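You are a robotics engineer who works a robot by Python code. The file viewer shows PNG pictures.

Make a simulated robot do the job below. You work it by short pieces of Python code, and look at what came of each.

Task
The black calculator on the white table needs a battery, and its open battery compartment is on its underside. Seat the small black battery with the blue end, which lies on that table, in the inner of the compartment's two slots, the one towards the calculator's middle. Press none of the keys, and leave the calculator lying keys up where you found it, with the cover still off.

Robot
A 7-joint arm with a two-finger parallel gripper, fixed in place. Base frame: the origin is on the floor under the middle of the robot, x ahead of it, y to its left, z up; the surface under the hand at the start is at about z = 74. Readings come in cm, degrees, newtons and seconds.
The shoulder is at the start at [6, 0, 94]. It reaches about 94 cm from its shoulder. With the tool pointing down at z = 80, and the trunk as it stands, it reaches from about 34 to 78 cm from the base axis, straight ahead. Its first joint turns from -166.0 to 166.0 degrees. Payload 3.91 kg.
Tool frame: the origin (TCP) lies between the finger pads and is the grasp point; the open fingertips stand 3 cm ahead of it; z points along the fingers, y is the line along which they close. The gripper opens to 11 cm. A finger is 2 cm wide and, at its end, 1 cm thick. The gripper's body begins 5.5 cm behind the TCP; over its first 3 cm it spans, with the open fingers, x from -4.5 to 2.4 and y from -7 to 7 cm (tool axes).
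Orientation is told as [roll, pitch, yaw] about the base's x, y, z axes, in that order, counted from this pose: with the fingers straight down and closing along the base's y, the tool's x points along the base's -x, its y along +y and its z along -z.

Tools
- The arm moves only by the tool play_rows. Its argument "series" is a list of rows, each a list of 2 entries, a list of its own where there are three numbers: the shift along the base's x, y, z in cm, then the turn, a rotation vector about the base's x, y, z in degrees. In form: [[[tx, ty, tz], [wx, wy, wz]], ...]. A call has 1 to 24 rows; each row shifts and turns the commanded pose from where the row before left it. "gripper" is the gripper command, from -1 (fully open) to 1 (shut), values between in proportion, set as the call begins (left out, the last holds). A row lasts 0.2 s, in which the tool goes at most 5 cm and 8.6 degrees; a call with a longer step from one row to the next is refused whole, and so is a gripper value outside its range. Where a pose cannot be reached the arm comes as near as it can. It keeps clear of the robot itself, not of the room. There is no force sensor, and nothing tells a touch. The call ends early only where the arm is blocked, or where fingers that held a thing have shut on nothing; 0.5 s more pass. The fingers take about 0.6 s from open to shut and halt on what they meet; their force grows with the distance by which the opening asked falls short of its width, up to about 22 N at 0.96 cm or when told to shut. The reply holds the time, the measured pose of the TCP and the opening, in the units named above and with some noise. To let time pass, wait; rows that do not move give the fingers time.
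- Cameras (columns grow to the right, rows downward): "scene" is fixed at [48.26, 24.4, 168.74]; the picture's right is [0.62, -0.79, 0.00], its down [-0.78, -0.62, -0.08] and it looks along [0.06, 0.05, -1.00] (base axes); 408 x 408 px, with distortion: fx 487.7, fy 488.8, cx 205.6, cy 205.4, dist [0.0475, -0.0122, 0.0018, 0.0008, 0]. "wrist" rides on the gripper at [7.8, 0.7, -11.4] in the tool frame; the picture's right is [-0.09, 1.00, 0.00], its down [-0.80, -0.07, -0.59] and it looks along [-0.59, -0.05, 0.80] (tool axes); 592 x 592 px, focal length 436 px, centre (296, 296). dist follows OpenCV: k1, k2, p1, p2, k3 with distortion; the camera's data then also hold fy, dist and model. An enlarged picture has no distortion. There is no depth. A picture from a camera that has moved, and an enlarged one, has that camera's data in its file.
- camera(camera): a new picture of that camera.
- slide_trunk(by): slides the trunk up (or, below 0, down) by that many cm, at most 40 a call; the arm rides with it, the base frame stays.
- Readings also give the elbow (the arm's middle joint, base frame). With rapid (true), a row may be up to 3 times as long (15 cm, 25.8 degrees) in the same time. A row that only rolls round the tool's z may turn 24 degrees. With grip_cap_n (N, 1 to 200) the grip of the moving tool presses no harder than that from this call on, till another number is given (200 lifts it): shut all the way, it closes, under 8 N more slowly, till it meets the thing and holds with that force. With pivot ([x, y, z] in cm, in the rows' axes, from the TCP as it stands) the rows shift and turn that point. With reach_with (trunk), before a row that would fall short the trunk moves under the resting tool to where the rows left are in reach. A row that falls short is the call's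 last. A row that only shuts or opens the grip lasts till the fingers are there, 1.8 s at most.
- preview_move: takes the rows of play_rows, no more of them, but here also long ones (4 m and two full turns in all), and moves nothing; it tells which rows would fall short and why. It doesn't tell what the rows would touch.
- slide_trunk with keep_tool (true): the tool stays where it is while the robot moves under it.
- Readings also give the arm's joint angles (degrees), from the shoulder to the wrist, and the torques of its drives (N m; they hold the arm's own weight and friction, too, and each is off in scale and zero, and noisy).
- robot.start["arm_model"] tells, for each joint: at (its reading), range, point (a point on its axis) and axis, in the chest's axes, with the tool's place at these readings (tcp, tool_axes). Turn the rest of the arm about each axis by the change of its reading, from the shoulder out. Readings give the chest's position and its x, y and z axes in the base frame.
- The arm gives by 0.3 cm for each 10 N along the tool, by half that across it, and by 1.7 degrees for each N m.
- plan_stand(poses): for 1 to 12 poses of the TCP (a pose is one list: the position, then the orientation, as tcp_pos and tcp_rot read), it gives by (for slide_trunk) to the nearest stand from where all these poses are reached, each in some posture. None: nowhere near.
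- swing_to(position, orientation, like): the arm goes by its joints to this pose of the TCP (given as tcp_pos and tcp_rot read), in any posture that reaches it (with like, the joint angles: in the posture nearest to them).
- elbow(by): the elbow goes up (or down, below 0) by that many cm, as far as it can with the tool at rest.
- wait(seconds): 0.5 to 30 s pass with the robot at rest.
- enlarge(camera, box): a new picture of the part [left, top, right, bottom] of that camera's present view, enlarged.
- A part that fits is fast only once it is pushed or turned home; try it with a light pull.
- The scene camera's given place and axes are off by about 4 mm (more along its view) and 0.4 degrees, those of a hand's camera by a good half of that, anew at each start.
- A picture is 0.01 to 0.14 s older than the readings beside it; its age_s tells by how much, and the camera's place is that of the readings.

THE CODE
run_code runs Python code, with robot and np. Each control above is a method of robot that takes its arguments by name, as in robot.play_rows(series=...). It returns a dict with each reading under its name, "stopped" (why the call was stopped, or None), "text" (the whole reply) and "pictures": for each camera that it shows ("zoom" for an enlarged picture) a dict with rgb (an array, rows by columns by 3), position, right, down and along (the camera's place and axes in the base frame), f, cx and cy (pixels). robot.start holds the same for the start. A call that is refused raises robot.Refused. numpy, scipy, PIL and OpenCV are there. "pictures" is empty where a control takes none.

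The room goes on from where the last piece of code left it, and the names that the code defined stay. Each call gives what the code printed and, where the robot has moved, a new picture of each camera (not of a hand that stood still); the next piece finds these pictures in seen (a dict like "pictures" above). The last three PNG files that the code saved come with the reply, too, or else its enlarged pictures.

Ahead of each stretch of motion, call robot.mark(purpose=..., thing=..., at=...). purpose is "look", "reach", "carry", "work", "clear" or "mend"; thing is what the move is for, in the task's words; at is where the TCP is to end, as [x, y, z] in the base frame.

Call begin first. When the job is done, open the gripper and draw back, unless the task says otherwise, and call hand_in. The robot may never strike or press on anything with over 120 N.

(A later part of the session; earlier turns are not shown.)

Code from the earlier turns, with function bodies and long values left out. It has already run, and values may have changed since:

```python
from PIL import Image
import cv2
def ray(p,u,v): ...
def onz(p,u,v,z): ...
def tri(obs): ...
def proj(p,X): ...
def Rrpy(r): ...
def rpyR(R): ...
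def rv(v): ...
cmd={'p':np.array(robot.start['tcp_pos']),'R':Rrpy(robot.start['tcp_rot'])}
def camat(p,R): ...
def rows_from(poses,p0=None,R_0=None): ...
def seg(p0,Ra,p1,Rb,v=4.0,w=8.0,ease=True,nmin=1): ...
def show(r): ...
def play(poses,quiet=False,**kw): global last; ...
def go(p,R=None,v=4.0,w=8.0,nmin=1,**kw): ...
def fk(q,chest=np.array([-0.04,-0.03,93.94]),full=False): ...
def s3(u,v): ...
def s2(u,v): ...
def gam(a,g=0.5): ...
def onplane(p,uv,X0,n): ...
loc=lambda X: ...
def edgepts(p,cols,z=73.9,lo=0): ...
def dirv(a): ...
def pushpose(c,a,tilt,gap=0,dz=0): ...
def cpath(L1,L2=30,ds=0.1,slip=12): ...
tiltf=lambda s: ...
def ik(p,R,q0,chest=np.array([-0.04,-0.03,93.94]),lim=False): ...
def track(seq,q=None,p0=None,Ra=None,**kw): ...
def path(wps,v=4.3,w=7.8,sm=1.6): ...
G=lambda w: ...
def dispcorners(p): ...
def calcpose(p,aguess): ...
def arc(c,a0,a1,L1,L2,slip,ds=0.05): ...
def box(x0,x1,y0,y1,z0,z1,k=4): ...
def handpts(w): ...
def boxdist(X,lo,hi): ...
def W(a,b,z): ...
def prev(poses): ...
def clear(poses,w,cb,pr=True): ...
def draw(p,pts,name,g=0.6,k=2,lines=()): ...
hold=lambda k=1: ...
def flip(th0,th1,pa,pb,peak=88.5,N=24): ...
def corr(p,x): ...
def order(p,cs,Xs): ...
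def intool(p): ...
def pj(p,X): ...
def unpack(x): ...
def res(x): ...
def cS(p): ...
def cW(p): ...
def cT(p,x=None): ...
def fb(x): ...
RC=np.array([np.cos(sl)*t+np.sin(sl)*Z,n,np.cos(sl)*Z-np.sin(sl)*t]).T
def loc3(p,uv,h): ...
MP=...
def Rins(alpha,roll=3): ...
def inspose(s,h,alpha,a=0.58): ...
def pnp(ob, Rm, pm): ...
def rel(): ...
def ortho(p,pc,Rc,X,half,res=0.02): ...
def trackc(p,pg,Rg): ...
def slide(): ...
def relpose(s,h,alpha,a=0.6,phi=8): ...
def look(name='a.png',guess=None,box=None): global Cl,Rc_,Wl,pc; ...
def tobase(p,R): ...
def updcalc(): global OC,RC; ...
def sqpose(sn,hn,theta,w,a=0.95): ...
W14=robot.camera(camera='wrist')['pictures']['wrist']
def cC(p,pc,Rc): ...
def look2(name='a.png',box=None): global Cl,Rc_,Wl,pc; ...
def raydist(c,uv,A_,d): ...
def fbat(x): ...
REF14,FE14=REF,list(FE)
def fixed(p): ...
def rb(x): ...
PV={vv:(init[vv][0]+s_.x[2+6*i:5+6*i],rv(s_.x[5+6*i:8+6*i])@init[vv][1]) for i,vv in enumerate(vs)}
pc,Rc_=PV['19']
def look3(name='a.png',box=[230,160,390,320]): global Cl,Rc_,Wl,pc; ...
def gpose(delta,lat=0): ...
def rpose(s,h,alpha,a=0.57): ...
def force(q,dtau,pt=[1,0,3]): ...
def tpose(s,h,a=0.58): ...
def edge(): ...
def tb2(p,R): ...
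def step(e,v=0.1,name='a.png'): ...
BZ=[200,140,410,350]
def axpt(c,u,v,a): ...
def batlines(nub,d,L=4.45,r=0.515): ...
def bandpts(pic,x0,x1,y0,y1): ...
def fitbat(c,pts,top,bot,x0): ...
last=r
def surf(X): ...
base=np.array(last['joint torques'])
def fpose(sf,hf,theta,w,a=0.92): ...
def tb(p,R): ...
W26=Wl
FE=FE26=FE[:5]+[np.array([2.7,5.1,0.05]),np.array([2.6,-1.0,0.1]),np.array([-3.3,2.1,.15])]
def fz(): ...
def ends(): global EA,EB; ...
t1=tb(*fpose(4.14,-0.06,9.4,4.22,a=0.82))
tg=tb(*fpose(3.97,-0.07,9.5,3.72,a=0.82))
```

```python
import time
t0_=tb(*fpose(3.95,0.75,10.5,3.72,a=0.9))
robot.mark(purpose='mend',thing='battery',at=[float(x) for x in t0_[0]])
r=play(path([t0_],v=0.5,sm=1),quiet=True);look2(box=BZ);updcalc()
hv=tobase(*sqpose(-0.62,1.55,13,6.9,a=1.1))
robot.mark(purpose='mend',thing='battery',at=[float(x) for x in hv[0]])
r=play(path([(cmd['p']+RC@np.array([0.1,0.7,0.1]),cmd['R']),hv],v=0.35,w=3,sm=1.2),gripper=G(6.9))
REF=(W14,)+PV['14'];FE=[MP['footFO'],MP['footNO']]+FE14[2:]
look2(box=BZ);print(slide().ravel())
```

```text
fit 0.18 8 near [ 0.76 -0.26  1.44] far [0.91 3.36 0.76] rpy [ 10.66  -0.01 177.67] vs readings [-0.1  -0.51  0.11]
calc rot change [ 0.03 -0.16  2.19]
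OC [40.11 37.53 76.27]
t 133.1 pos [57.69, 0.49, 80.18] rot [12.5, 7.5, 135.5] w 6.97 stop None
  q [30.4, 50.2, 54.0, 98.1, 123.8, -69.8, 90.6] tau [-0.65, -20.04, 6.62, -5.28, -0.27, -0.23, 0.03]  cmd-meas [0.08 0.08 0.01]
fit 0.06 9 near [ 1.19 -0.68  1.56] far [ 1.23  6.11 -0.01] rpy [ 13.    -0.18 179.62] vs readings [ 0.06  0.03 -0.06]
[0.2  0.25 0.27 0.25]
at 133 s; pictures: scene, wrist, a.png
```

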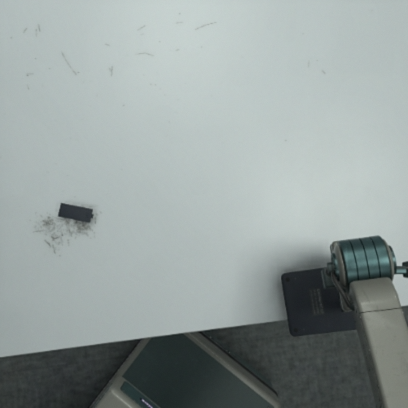

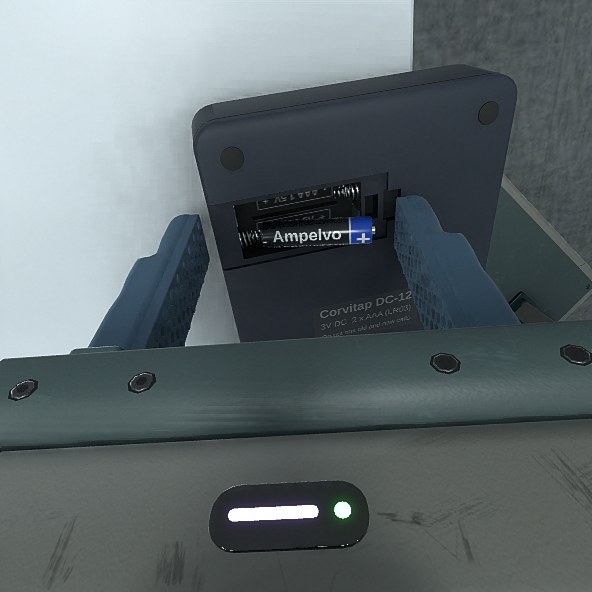

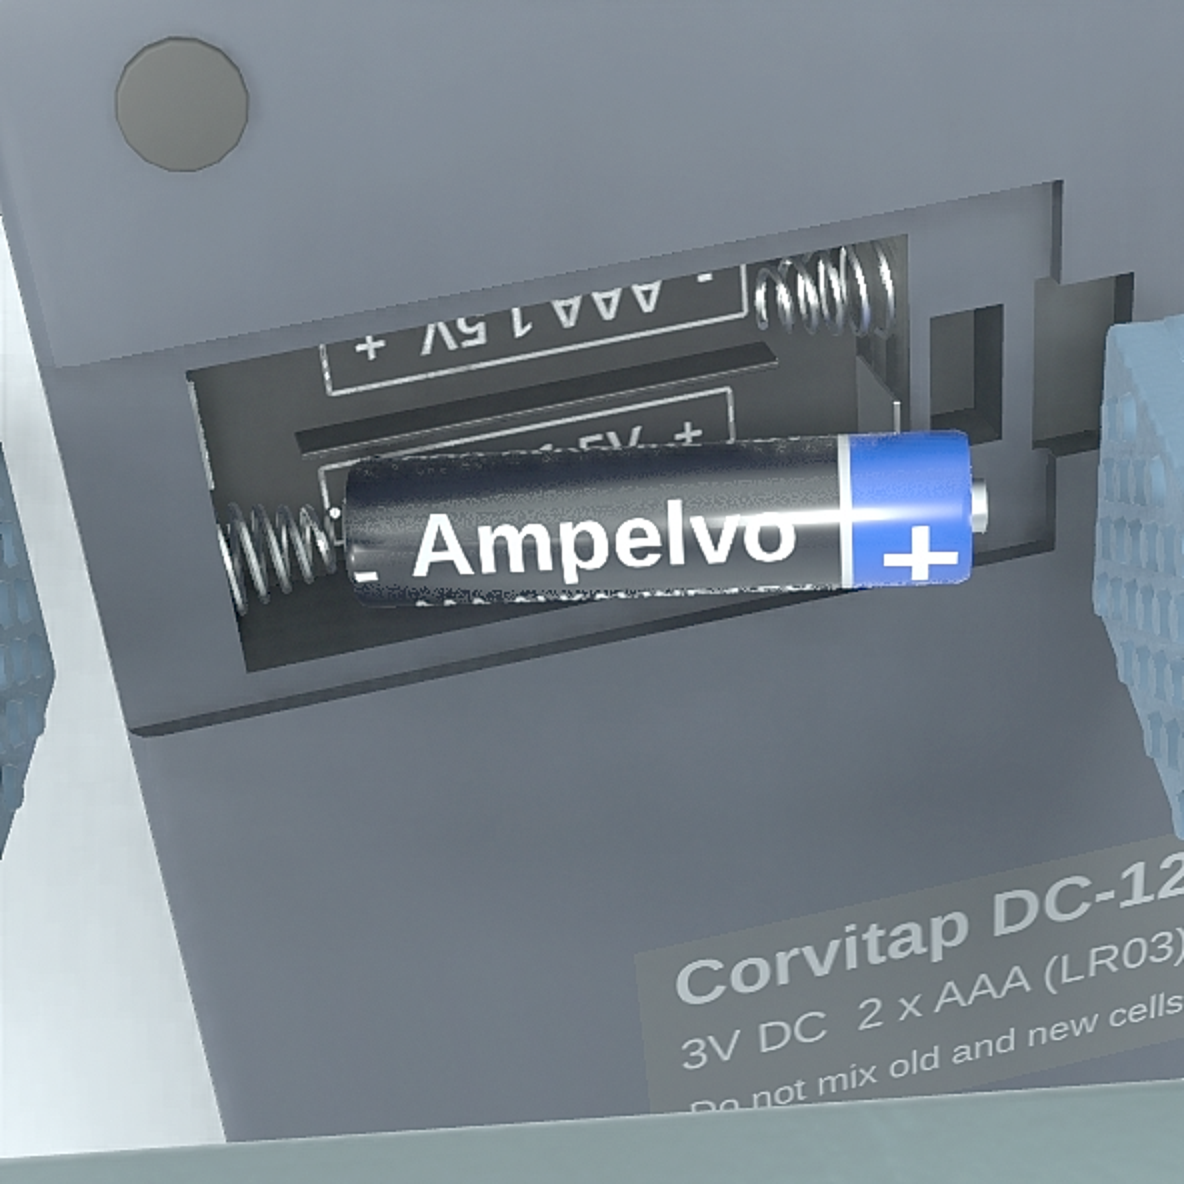

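```python
updcalc()
tg=tobase(*sqpose(-0.50,1.02,19.5,6.97,a=1.1))
robot.mark(purpose='reach',thing='battery',at=[float(x) for x in tg[0]])
r=play(path([tg],v=0.5,w=2.5,sm=1));look2(box=BZ)
def film(n=24,dt=0.02,box=BZ):
    fr=[]
    for i in range(n):
        p=robot.enlarge(camera='wrist',box=box)['pictures']['zoom'];fr.append(p);time.sleep(dt)
    return fr
def gapw(p):
    im=p['rgb'].astype(float);b=(im[...,2]-im[...,0])
    row=b[178:184].mean(0);i=591
    while i>400 and row[i]>25: i-=1
    return i
tg=tobase(*sqpose(-0.33,0.96,19.5,6.6,a=1.1))
r=play([tg],gripper=G(6.58));fr=film()
print([(gapw(p),p['age_s']) for p in fr],gapw(Cl))
look2(box=BZ)
```

```text
calc rot change [-0.1  -0.05  0.12]
OC [40.05 37.49 76.33]
t 134.2 pos [58.02, 0.77, 79.24] rot [19.1, 7.6, 136.3] w 6.97 stop None
  q [25.6, 52.7, 51.0, 93.9, 123.7, -76.1, 90.3] tau [-0.45, -20.96, 6.59, -5.69, -0.35, -0.5, -0.05]  cmd-meas [ 0.04  0.08 -0.06]
fit 0.22 8 near [ 1.11 -0.49  1.02] far [ 1.07  6.1  -1.23] rpy [  18.89   -0.06 -179.72] vs readings [-0.05 -0.04 -0.02]
t 135.0 pos [58.12, 0.77, 79.01] rot [19.7, 7.7, 135.9] w 6.54 stop None
  q [25.1, 53.1, 50.7, 93.3, 123.8, -76.7, 90.5] tau [-1.15, -21.43, 6.81, -5.15, -0.16, -0.42, 0.04]  cmd-meas [-0.04  0.07  0.12]
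[(536, 0.123), (536, 0.123), (535, 0.123), (536, 0.123), (536, 0.123), (536, 0.123), (536, 0.123), (536, 0.123), (536, 0.123), (536, 0.123), (535, 0.123), (536, 0.123), (536, 0.123), (535, 0.123), (536, 0.123), (536, 0.123), (536, 0.123), (536, 0.123), (536, 0.123), (536, 0.123), (536, 0.123), (536, 0.123), (536, 0.123), (535, 0.123)] 552
fit 0.26 8 near [ 1.08 -0.26  0.87] far [ 1.09  5.89 -1.35] rpy [ 19.87  -0.03 179.92] vs readings [-0.09 -0.05  0.07]
at 135 s; pictures: scene, wrist, a.png
```

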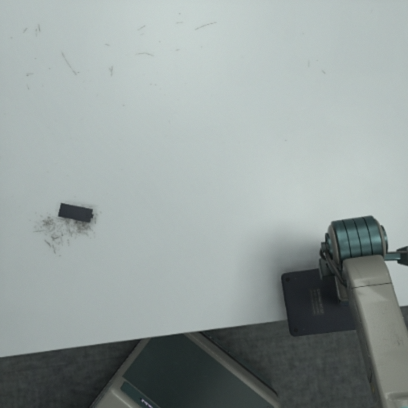

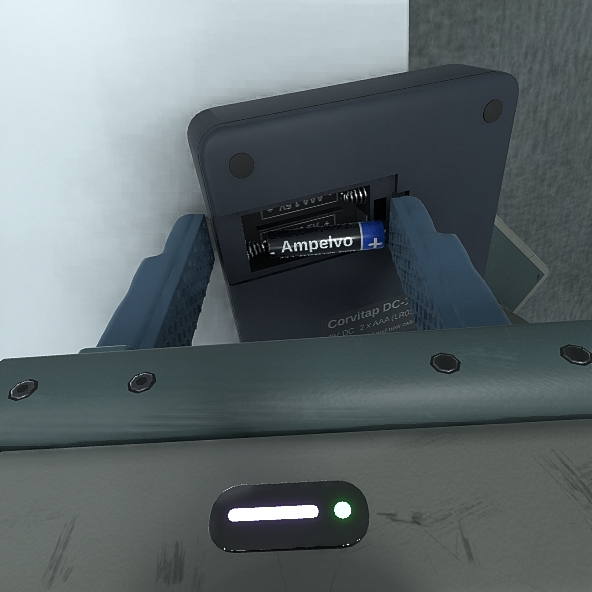

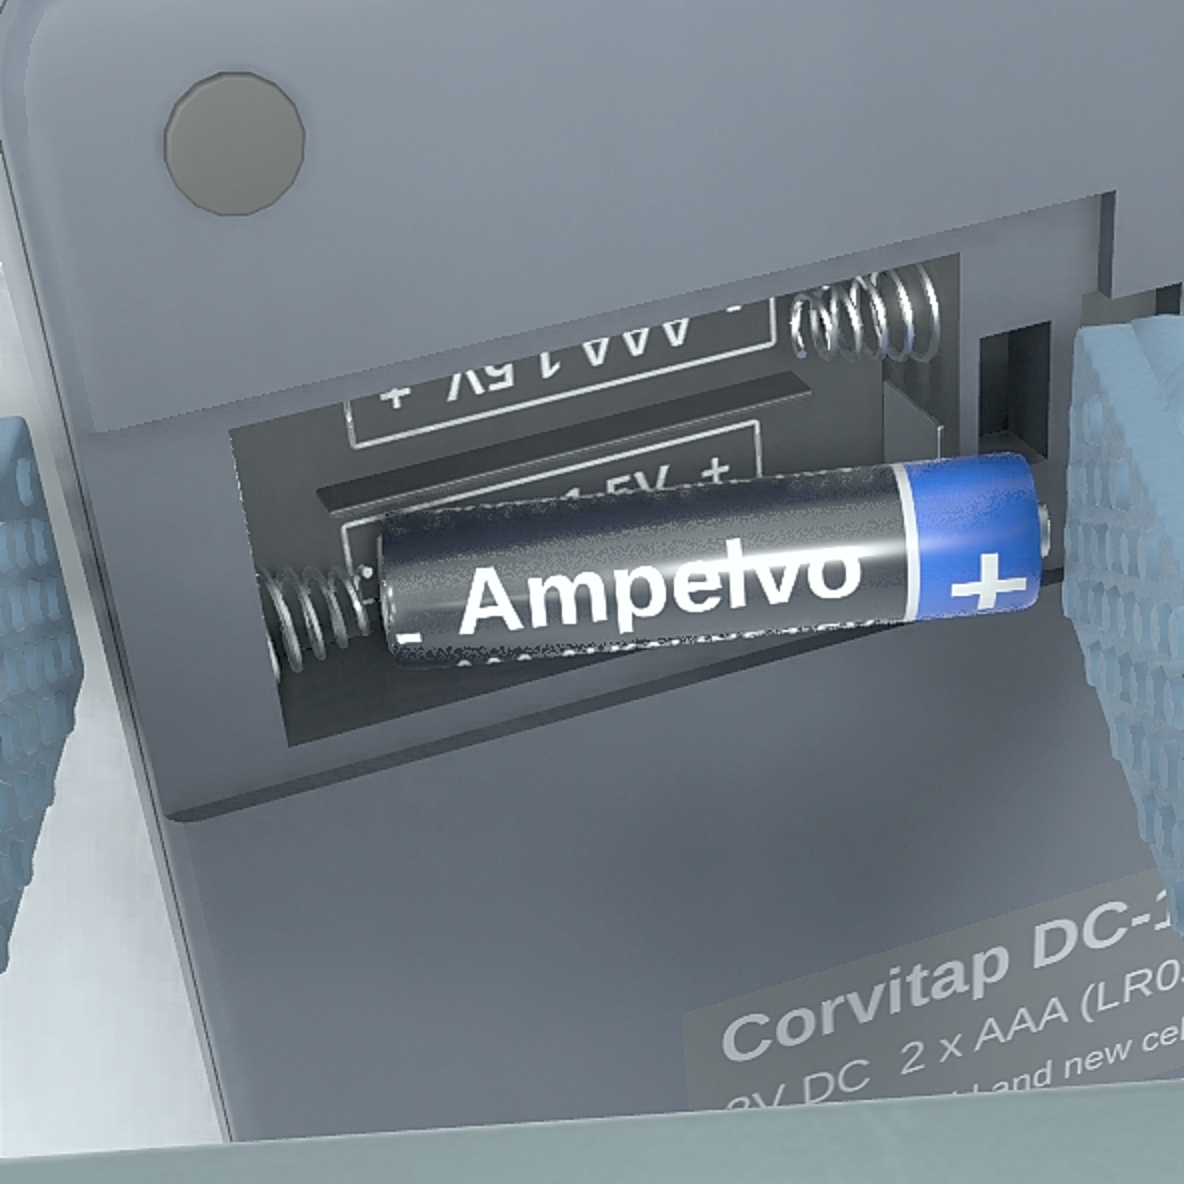

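```python
FE=[MP['footFO'],MP['footNO'],np.array([-3.6,1.8,.15]),np.array([-3.7,0.9,.15]),np.array([-3.7,0.1,.15]),np.array([2.56,5.2,0]),np.array([-0.16,5.05,0])]
look2(box=BZ);updcalc();W27=Wl;PV['27']=(pc.copy(),Rc_.copy());REF=(W27,)+PV['27'];V27=(Cl,pc.copy(),Rc_.copy())
FE=FE27=FE[:6]+[np.array([-0.16,5.0,0]),np.array([2.7,-0.9,0.1]),np.array([-3.3,2.1,.15])]
cc=cC(*V27);print('nub',axpt(cc,1044,530,.55),'neg',axpt(cc,387,588,.55))
base=np.array(last['joint torques'])
def ends():
    global EA,EB
    EA=robot.enlarge(camera='wrist',box=[220,195,320,295])['pictures']['zoom'];EB=robot.enlarge(camera='wrist',box=[320,185,420,285])['pictures']['zoom']
    Image.fromarray(np.hstack([gam(EA['rgb'],.6),gam(EB['rgb'],.6)])).resize((1776,888),Image.BICUBIC).save('e.png')
tg=tobase(*sqpose(-0.06,0.95,20,6.24,a=1.1))
robot.mark(purpose='work',thing='battery',at=[float(x) for x in tg[0]])
t1=tobase(*sqpose(-0.27,1.01,20,6.55,a=1.1))
play([t1],quiet=True)
r=play([tg,tg],gripper=G(6.2));look2(box=BZ);fz();ends()
```

```text
fit 0.28 7 near [ 1.08 -0.26  0.87] far [ 1.09  5.89 -1.35] rpy [ 19.86  -0.02 179.93] vs readings [-0.09 -0.05  0.07]
calc rot change [-0.29 -0.04  0.05]
OC [40.15 37.53 76.29]
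nub [ 0.55 -0.27  0.69] neg [ 0.55  3.91 -0.74]
t 136.1 pos [58.0, 1.04, 79.14] rot [19.7, 8.2, 136.0] w 6.29 stop None
  q [24.8, 52.9, 50.6, 93.3, 123.6, -76.8, 90.8] tau [0.1, -21.08, 6.47, -4.61, -0.14, -0.46, 0.03]  cmd-meas [ 0.12 -0.15  0.11]
fit 0.08 9 near [ 1.1  -0.09  1.  ] far [ 1.1   5.82 -1.14] rpy [  19.94    0.39 -179.95] vs readings [ 0.24 -0.06  0.  ]
F [ 0.07 -0.7  -1.3 ] slid [0.2  0.32 0.25 0.32]
at 136 s; pictures: scene, wrist, a.png, e.png
```

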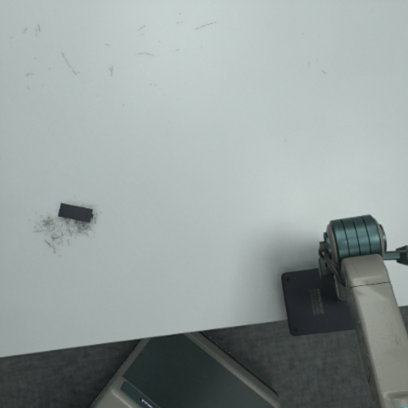

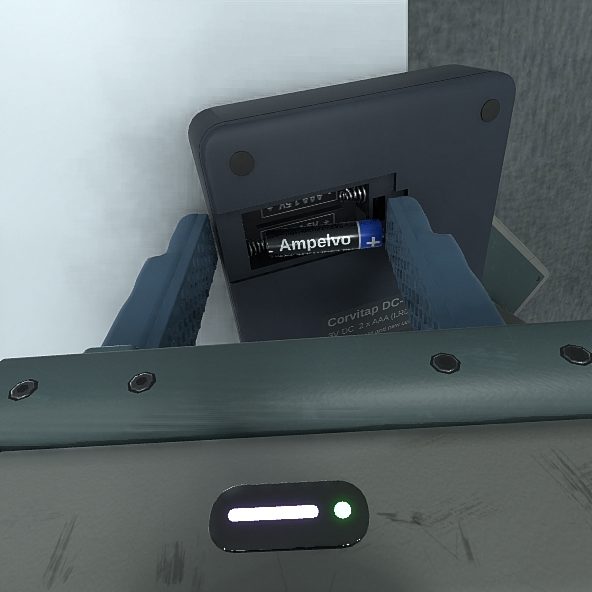

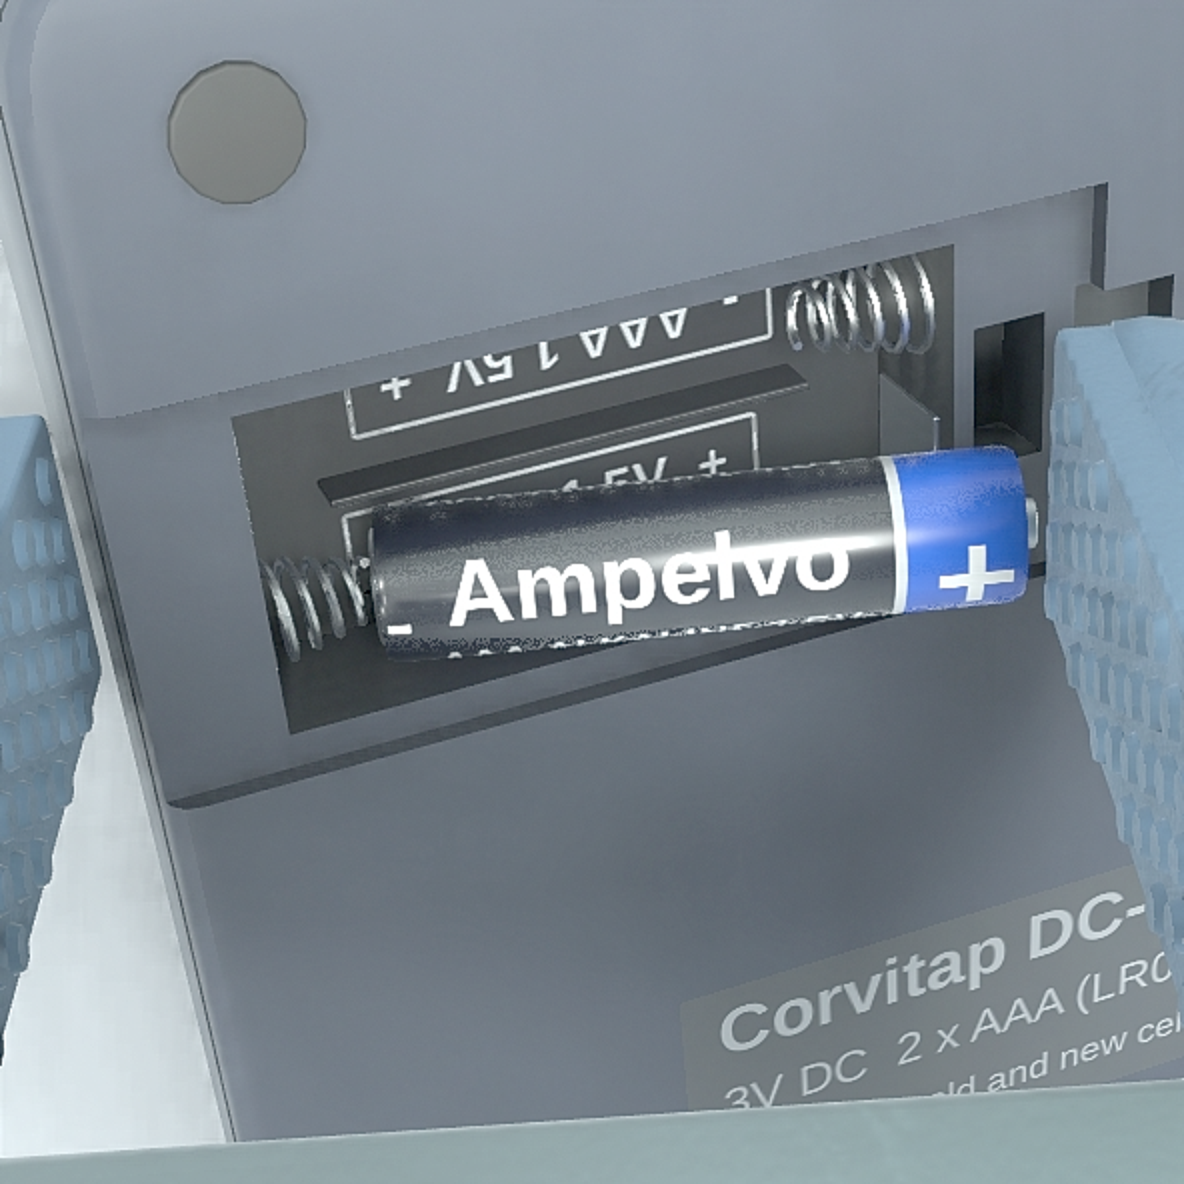

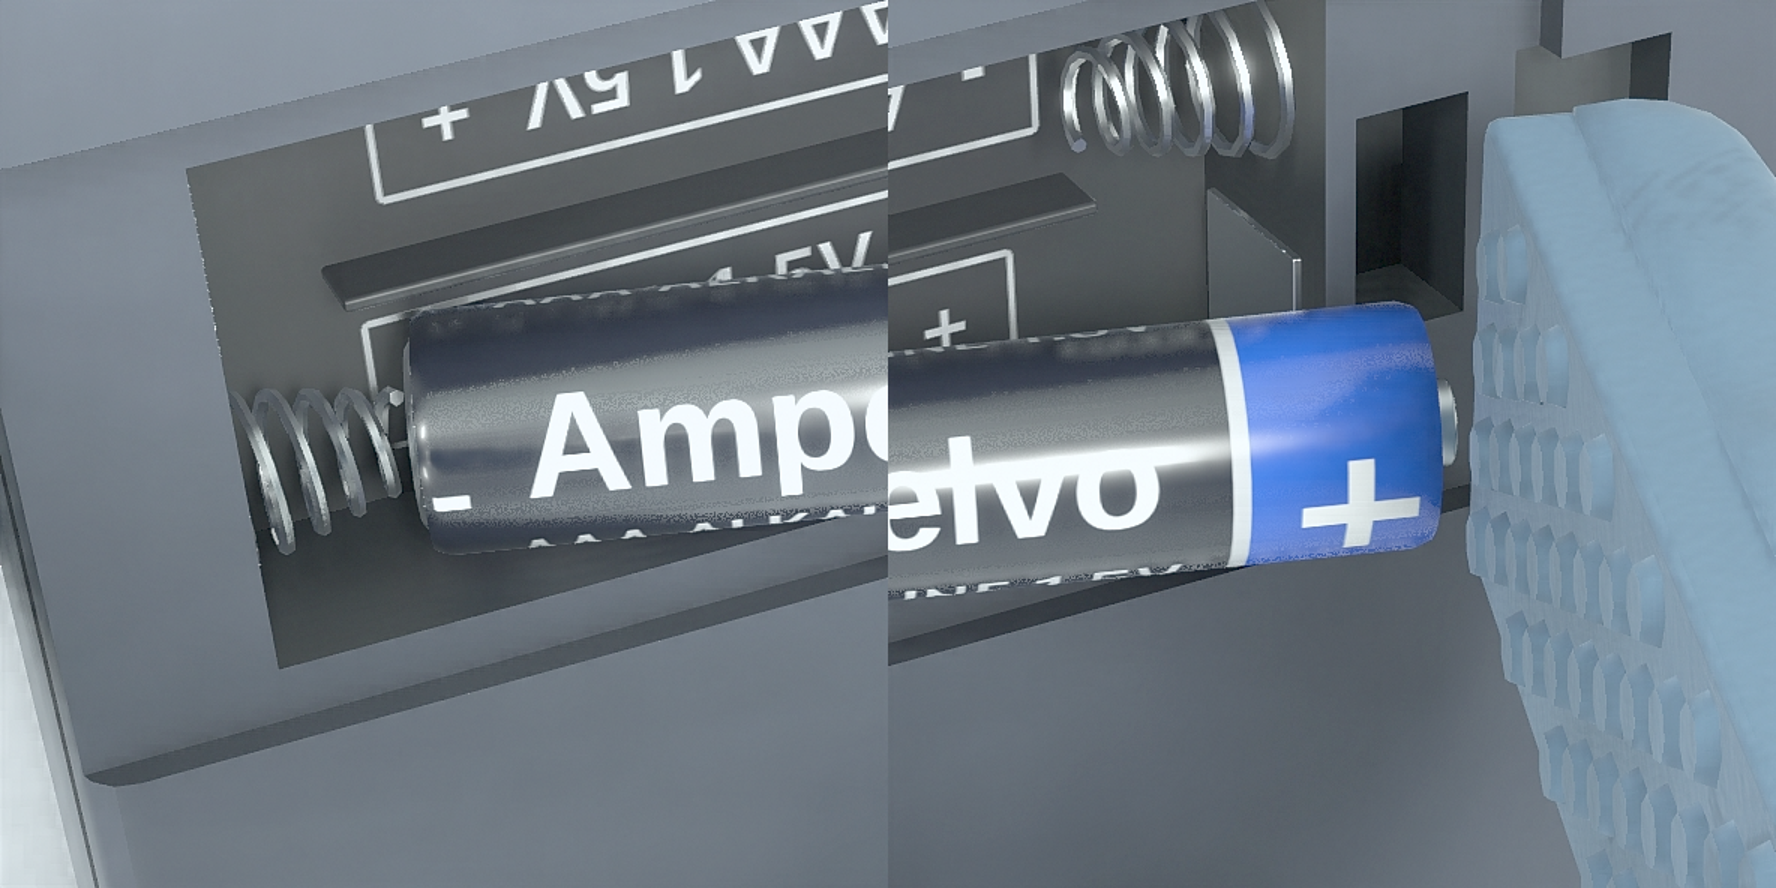

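```python
V28=(Cl,pc.copy(),Rc_.copy())
tg=(cmd['p']-0.19*cmd['R'][:,1],cmd['R'])
robot.mark(purpose='work',thing='battery',at=[float(x) for x in tg[0]])
r=play([tg,tg],gripper=G(5.76));look2(box=BZ);fz();ends()
```

```text
t 136.6 pos [58.21, 0.91, 79.22] rot [19.7, 8.2, 136.1] w 5.83 stop None
  q [24.7, 52.9, 50.5, 93.2, 123.6, -76.8, 90.8] tau [-0.75, -20.62, 6.32, -5.57, -0.2, -0.54, 0.0]  cmd-meas [ 0.04  0.1  -0.03]
fit 0.08 9 near [1.12 0.29 0.89] far [ 1.1   5.78 -1.09] rpy [  19.8     0.48 -179.62] vs readings [-0.    0.06 -0.08]
F [ 0.28 -0.63 -0.87] slid [0.19 0.3  0.17 0.3 ]
at 137 s; pictures: scene, wrist, a.png, e.png
```

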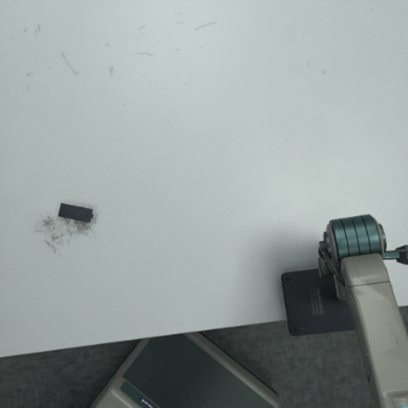

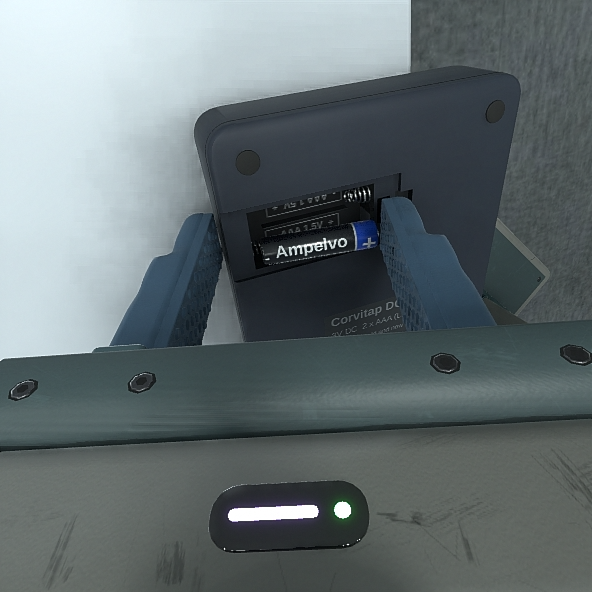

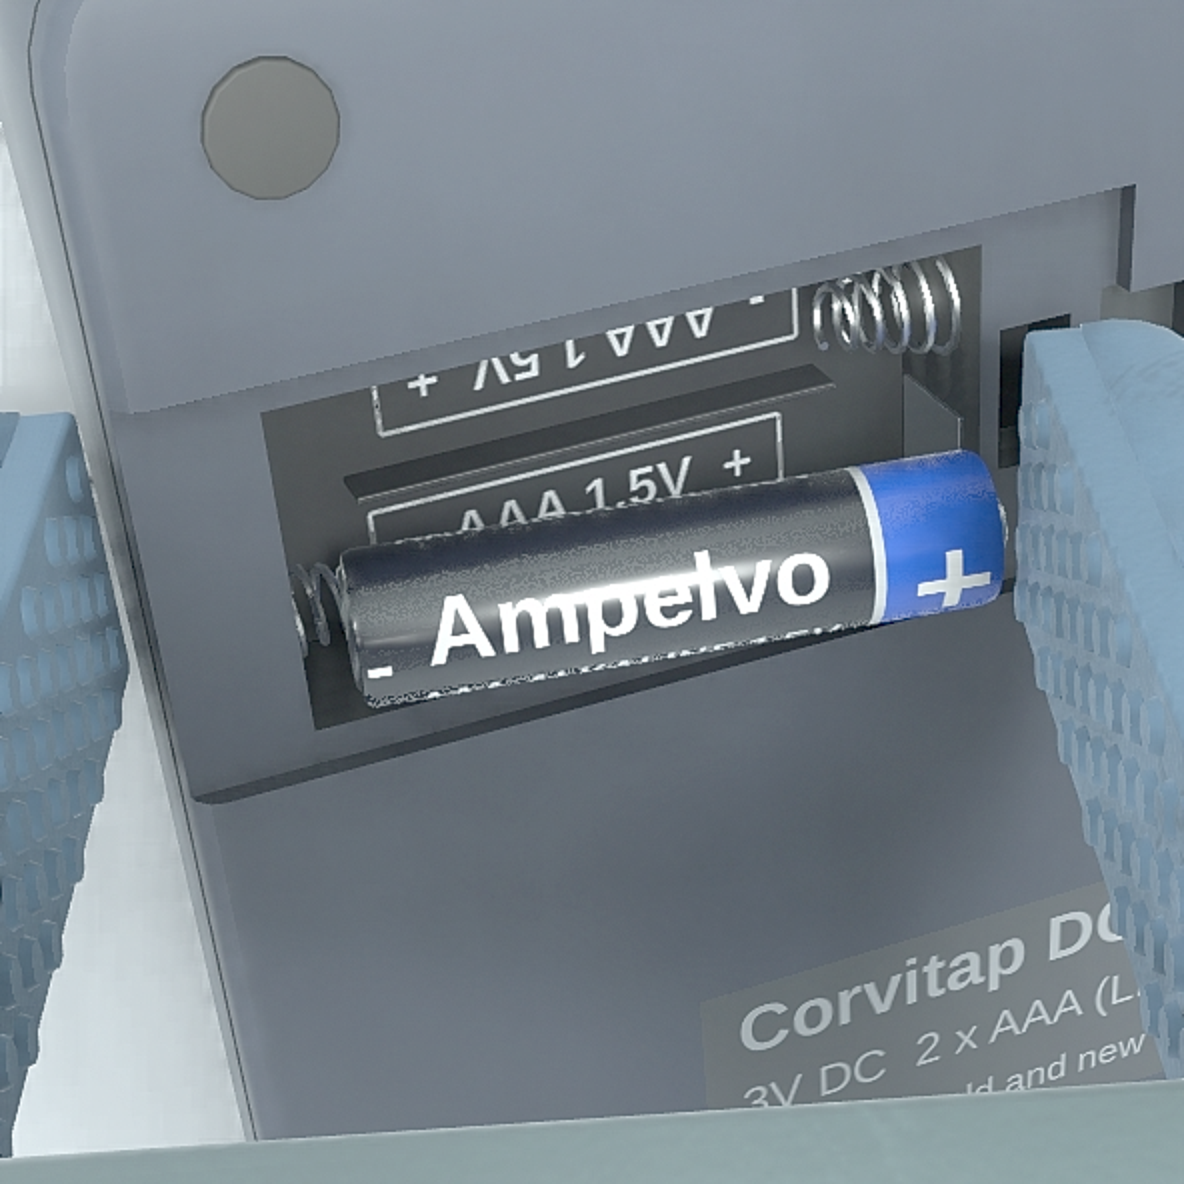

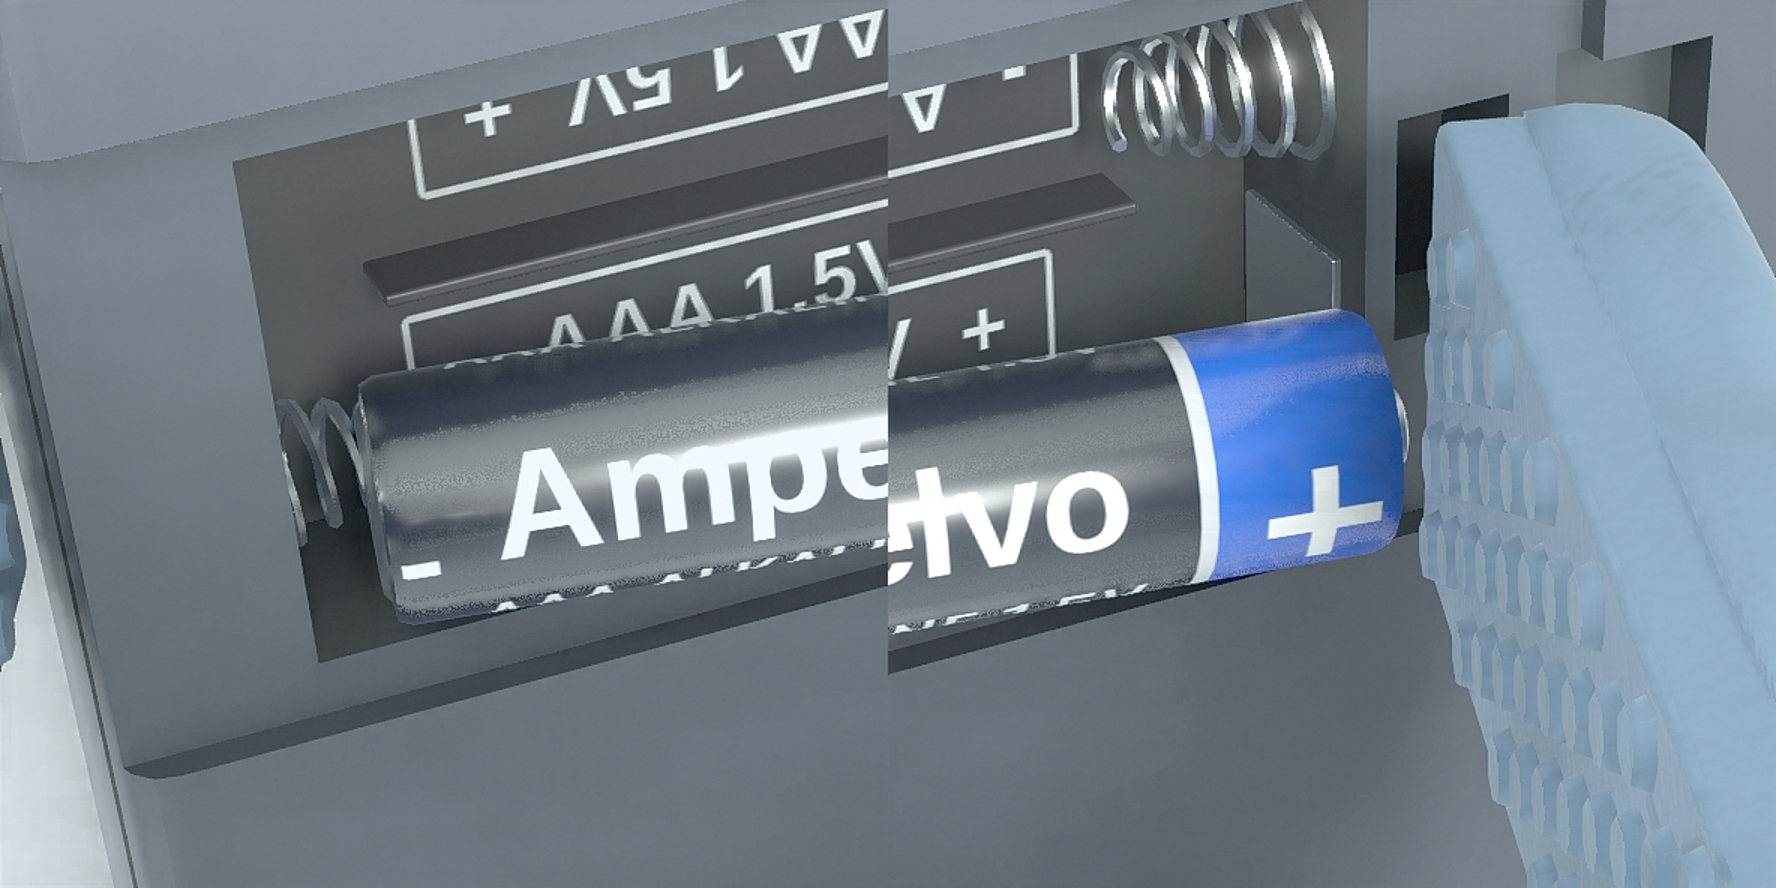

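```python
look2(box=BZ);V29=(Cl,pc.copy(),Rc_.copy());c29=cC(*V29);c28=cC(*V28);c27=cC(*V27)
for a in (0.52,0.57):
    fitbat(c29,bandpts(V29[0],415,452,237,308),[(400,541),(940,454)],[(420,701),(960,609)],np.array([a,.9,.35,10,0.]))
    fitbat(c28,bandpts(V28[0],432,462,232,303),[(420,502),(980,449)],[(440,656),(990,605)],np.array([a,.6,.35,17,0.]))
    print(axpt(c29,349,628,a),axpt(c28,374,583,a))
def helix(x0,r0=.235,r1=.36,a=.57,h=-.66):
    u=np.linspace(0,5,200);P_=np.c_[a+(r0+(r1-r0)*u/5)*np.cos(2*np.pi*u),4.03+x0+.163*u,h-(r0+(r1-r0)*u/5)*np.sin(2*np.pi*u)];return list(zip(P_[:-1],P_[1:]))
out=[]
for V in (V27,V28,V29):
    c=cC(*V);u,v=proj(c,[.57,4.4,-.66]);M=np.array([[6,0,300-6*u],[0,6,300-6*v]]);out.append(cv2.warpAffine(gam(V[0]['rgb'],.55),M,(600,600),flags=cv2.INTER_CUBIC))
Image.fromarray(np.vstack(out)).save('b.png')
```

```text
fit 0.08 9 near [1.12 0.29 0.89] far [ 1.1   5.78 -1.09] rpy [  19.79    0.48 -179.62] vs readings [-0.    0.06 -0.07]
[ 0.52  1.01  0.32 11.77 -1.04] minus end [ 0.46  4.49 -0.4 ] nub [0.54 0.13 0.5 ] rms 0.0047 67 [0.01 0.01 0.04 0.01 0.  ]
[ 0.52  0.64  0.38 19.36 -0.32] minus end [ 0.5   3.99 -0.8 ] nub [ 0.52 -0.21  0.68] rms 0.0144 60 [0.   0.01 0.02 0.   0.  ]
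[ 0.52  4.49 -0.3 ] [ 0.52  4.   -0.77]
[ 0.57  1.06  0.4  11.59 -1.  ] minus end [ 0.51  4.53 -0.31] nub [0.59 0.17 0.58] rms 0.0047 67 [0.   0.01 0.03 0.01 0.  ]
[ 0.57  0.68  0.46 19.26 -0.35] minus end [ 0.55  4.03 -0.71] nub [ 0.58 -0.17  0.75] rms 0.0144 60 [0.   0.01 0.01 0.   0.  ]
[ 0.57  4.51 -0.21] [ 0.57  4.02 -0.68]
at 137 s; pictures: a.png, b.png
```

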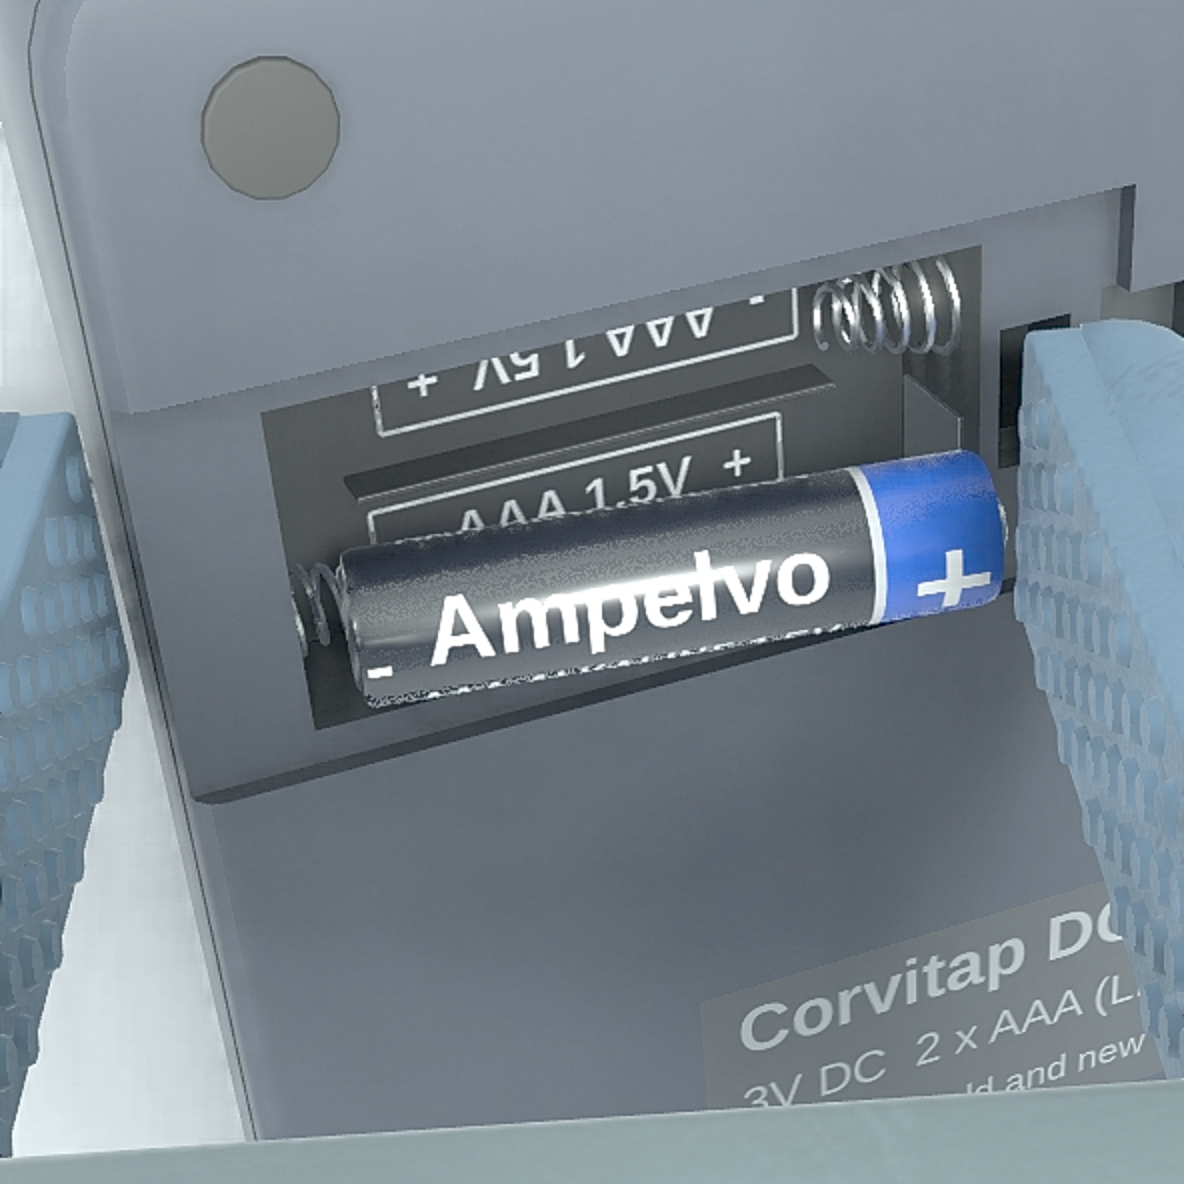

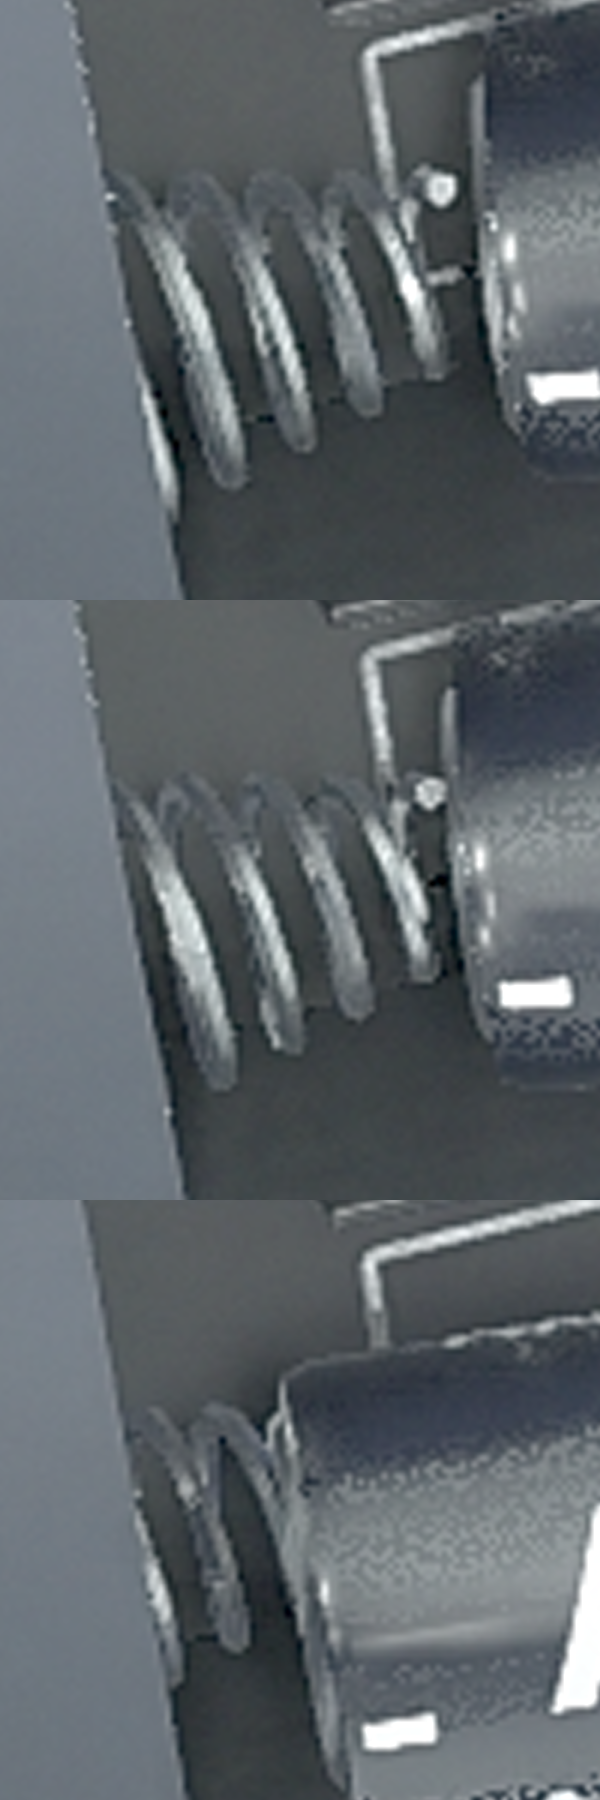

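```python
tg=cmd['p']-0.40*RC[:,2]
robot.mark(purpose='work',thing='battery',at=[float(x) for x in tg])
r=go(tg,v=0.15);look2(box=BZ);fz();ends()
```

```text
t 137.7 pos [58.18, 1.11, 78.67] rot [19.7, 8.2, 136.0] w 5.81 stop None
  q [24.4, 53.4, 50.2, 93.2, 123.4, -76.4, 91.1] tau [-0.68, -21.03, 6.4, -5.58, -0.27, -0.44, 0.01]  cmd-meas [ 0.11 -0.13  0.12]
fit 0.07 8 near [1.07 0.38 0.5 ] far [ 1.03  5.85 -1.47] rpy [  19.76    0.46 -179.43] vs readings [0.17 0.01 0.07]
F [ 0.59 -0.22 -0.71] slid [0.17 0.28 0.15 0.28]
at 138 s; pictures: scene, wrist, a.png, e.png
```

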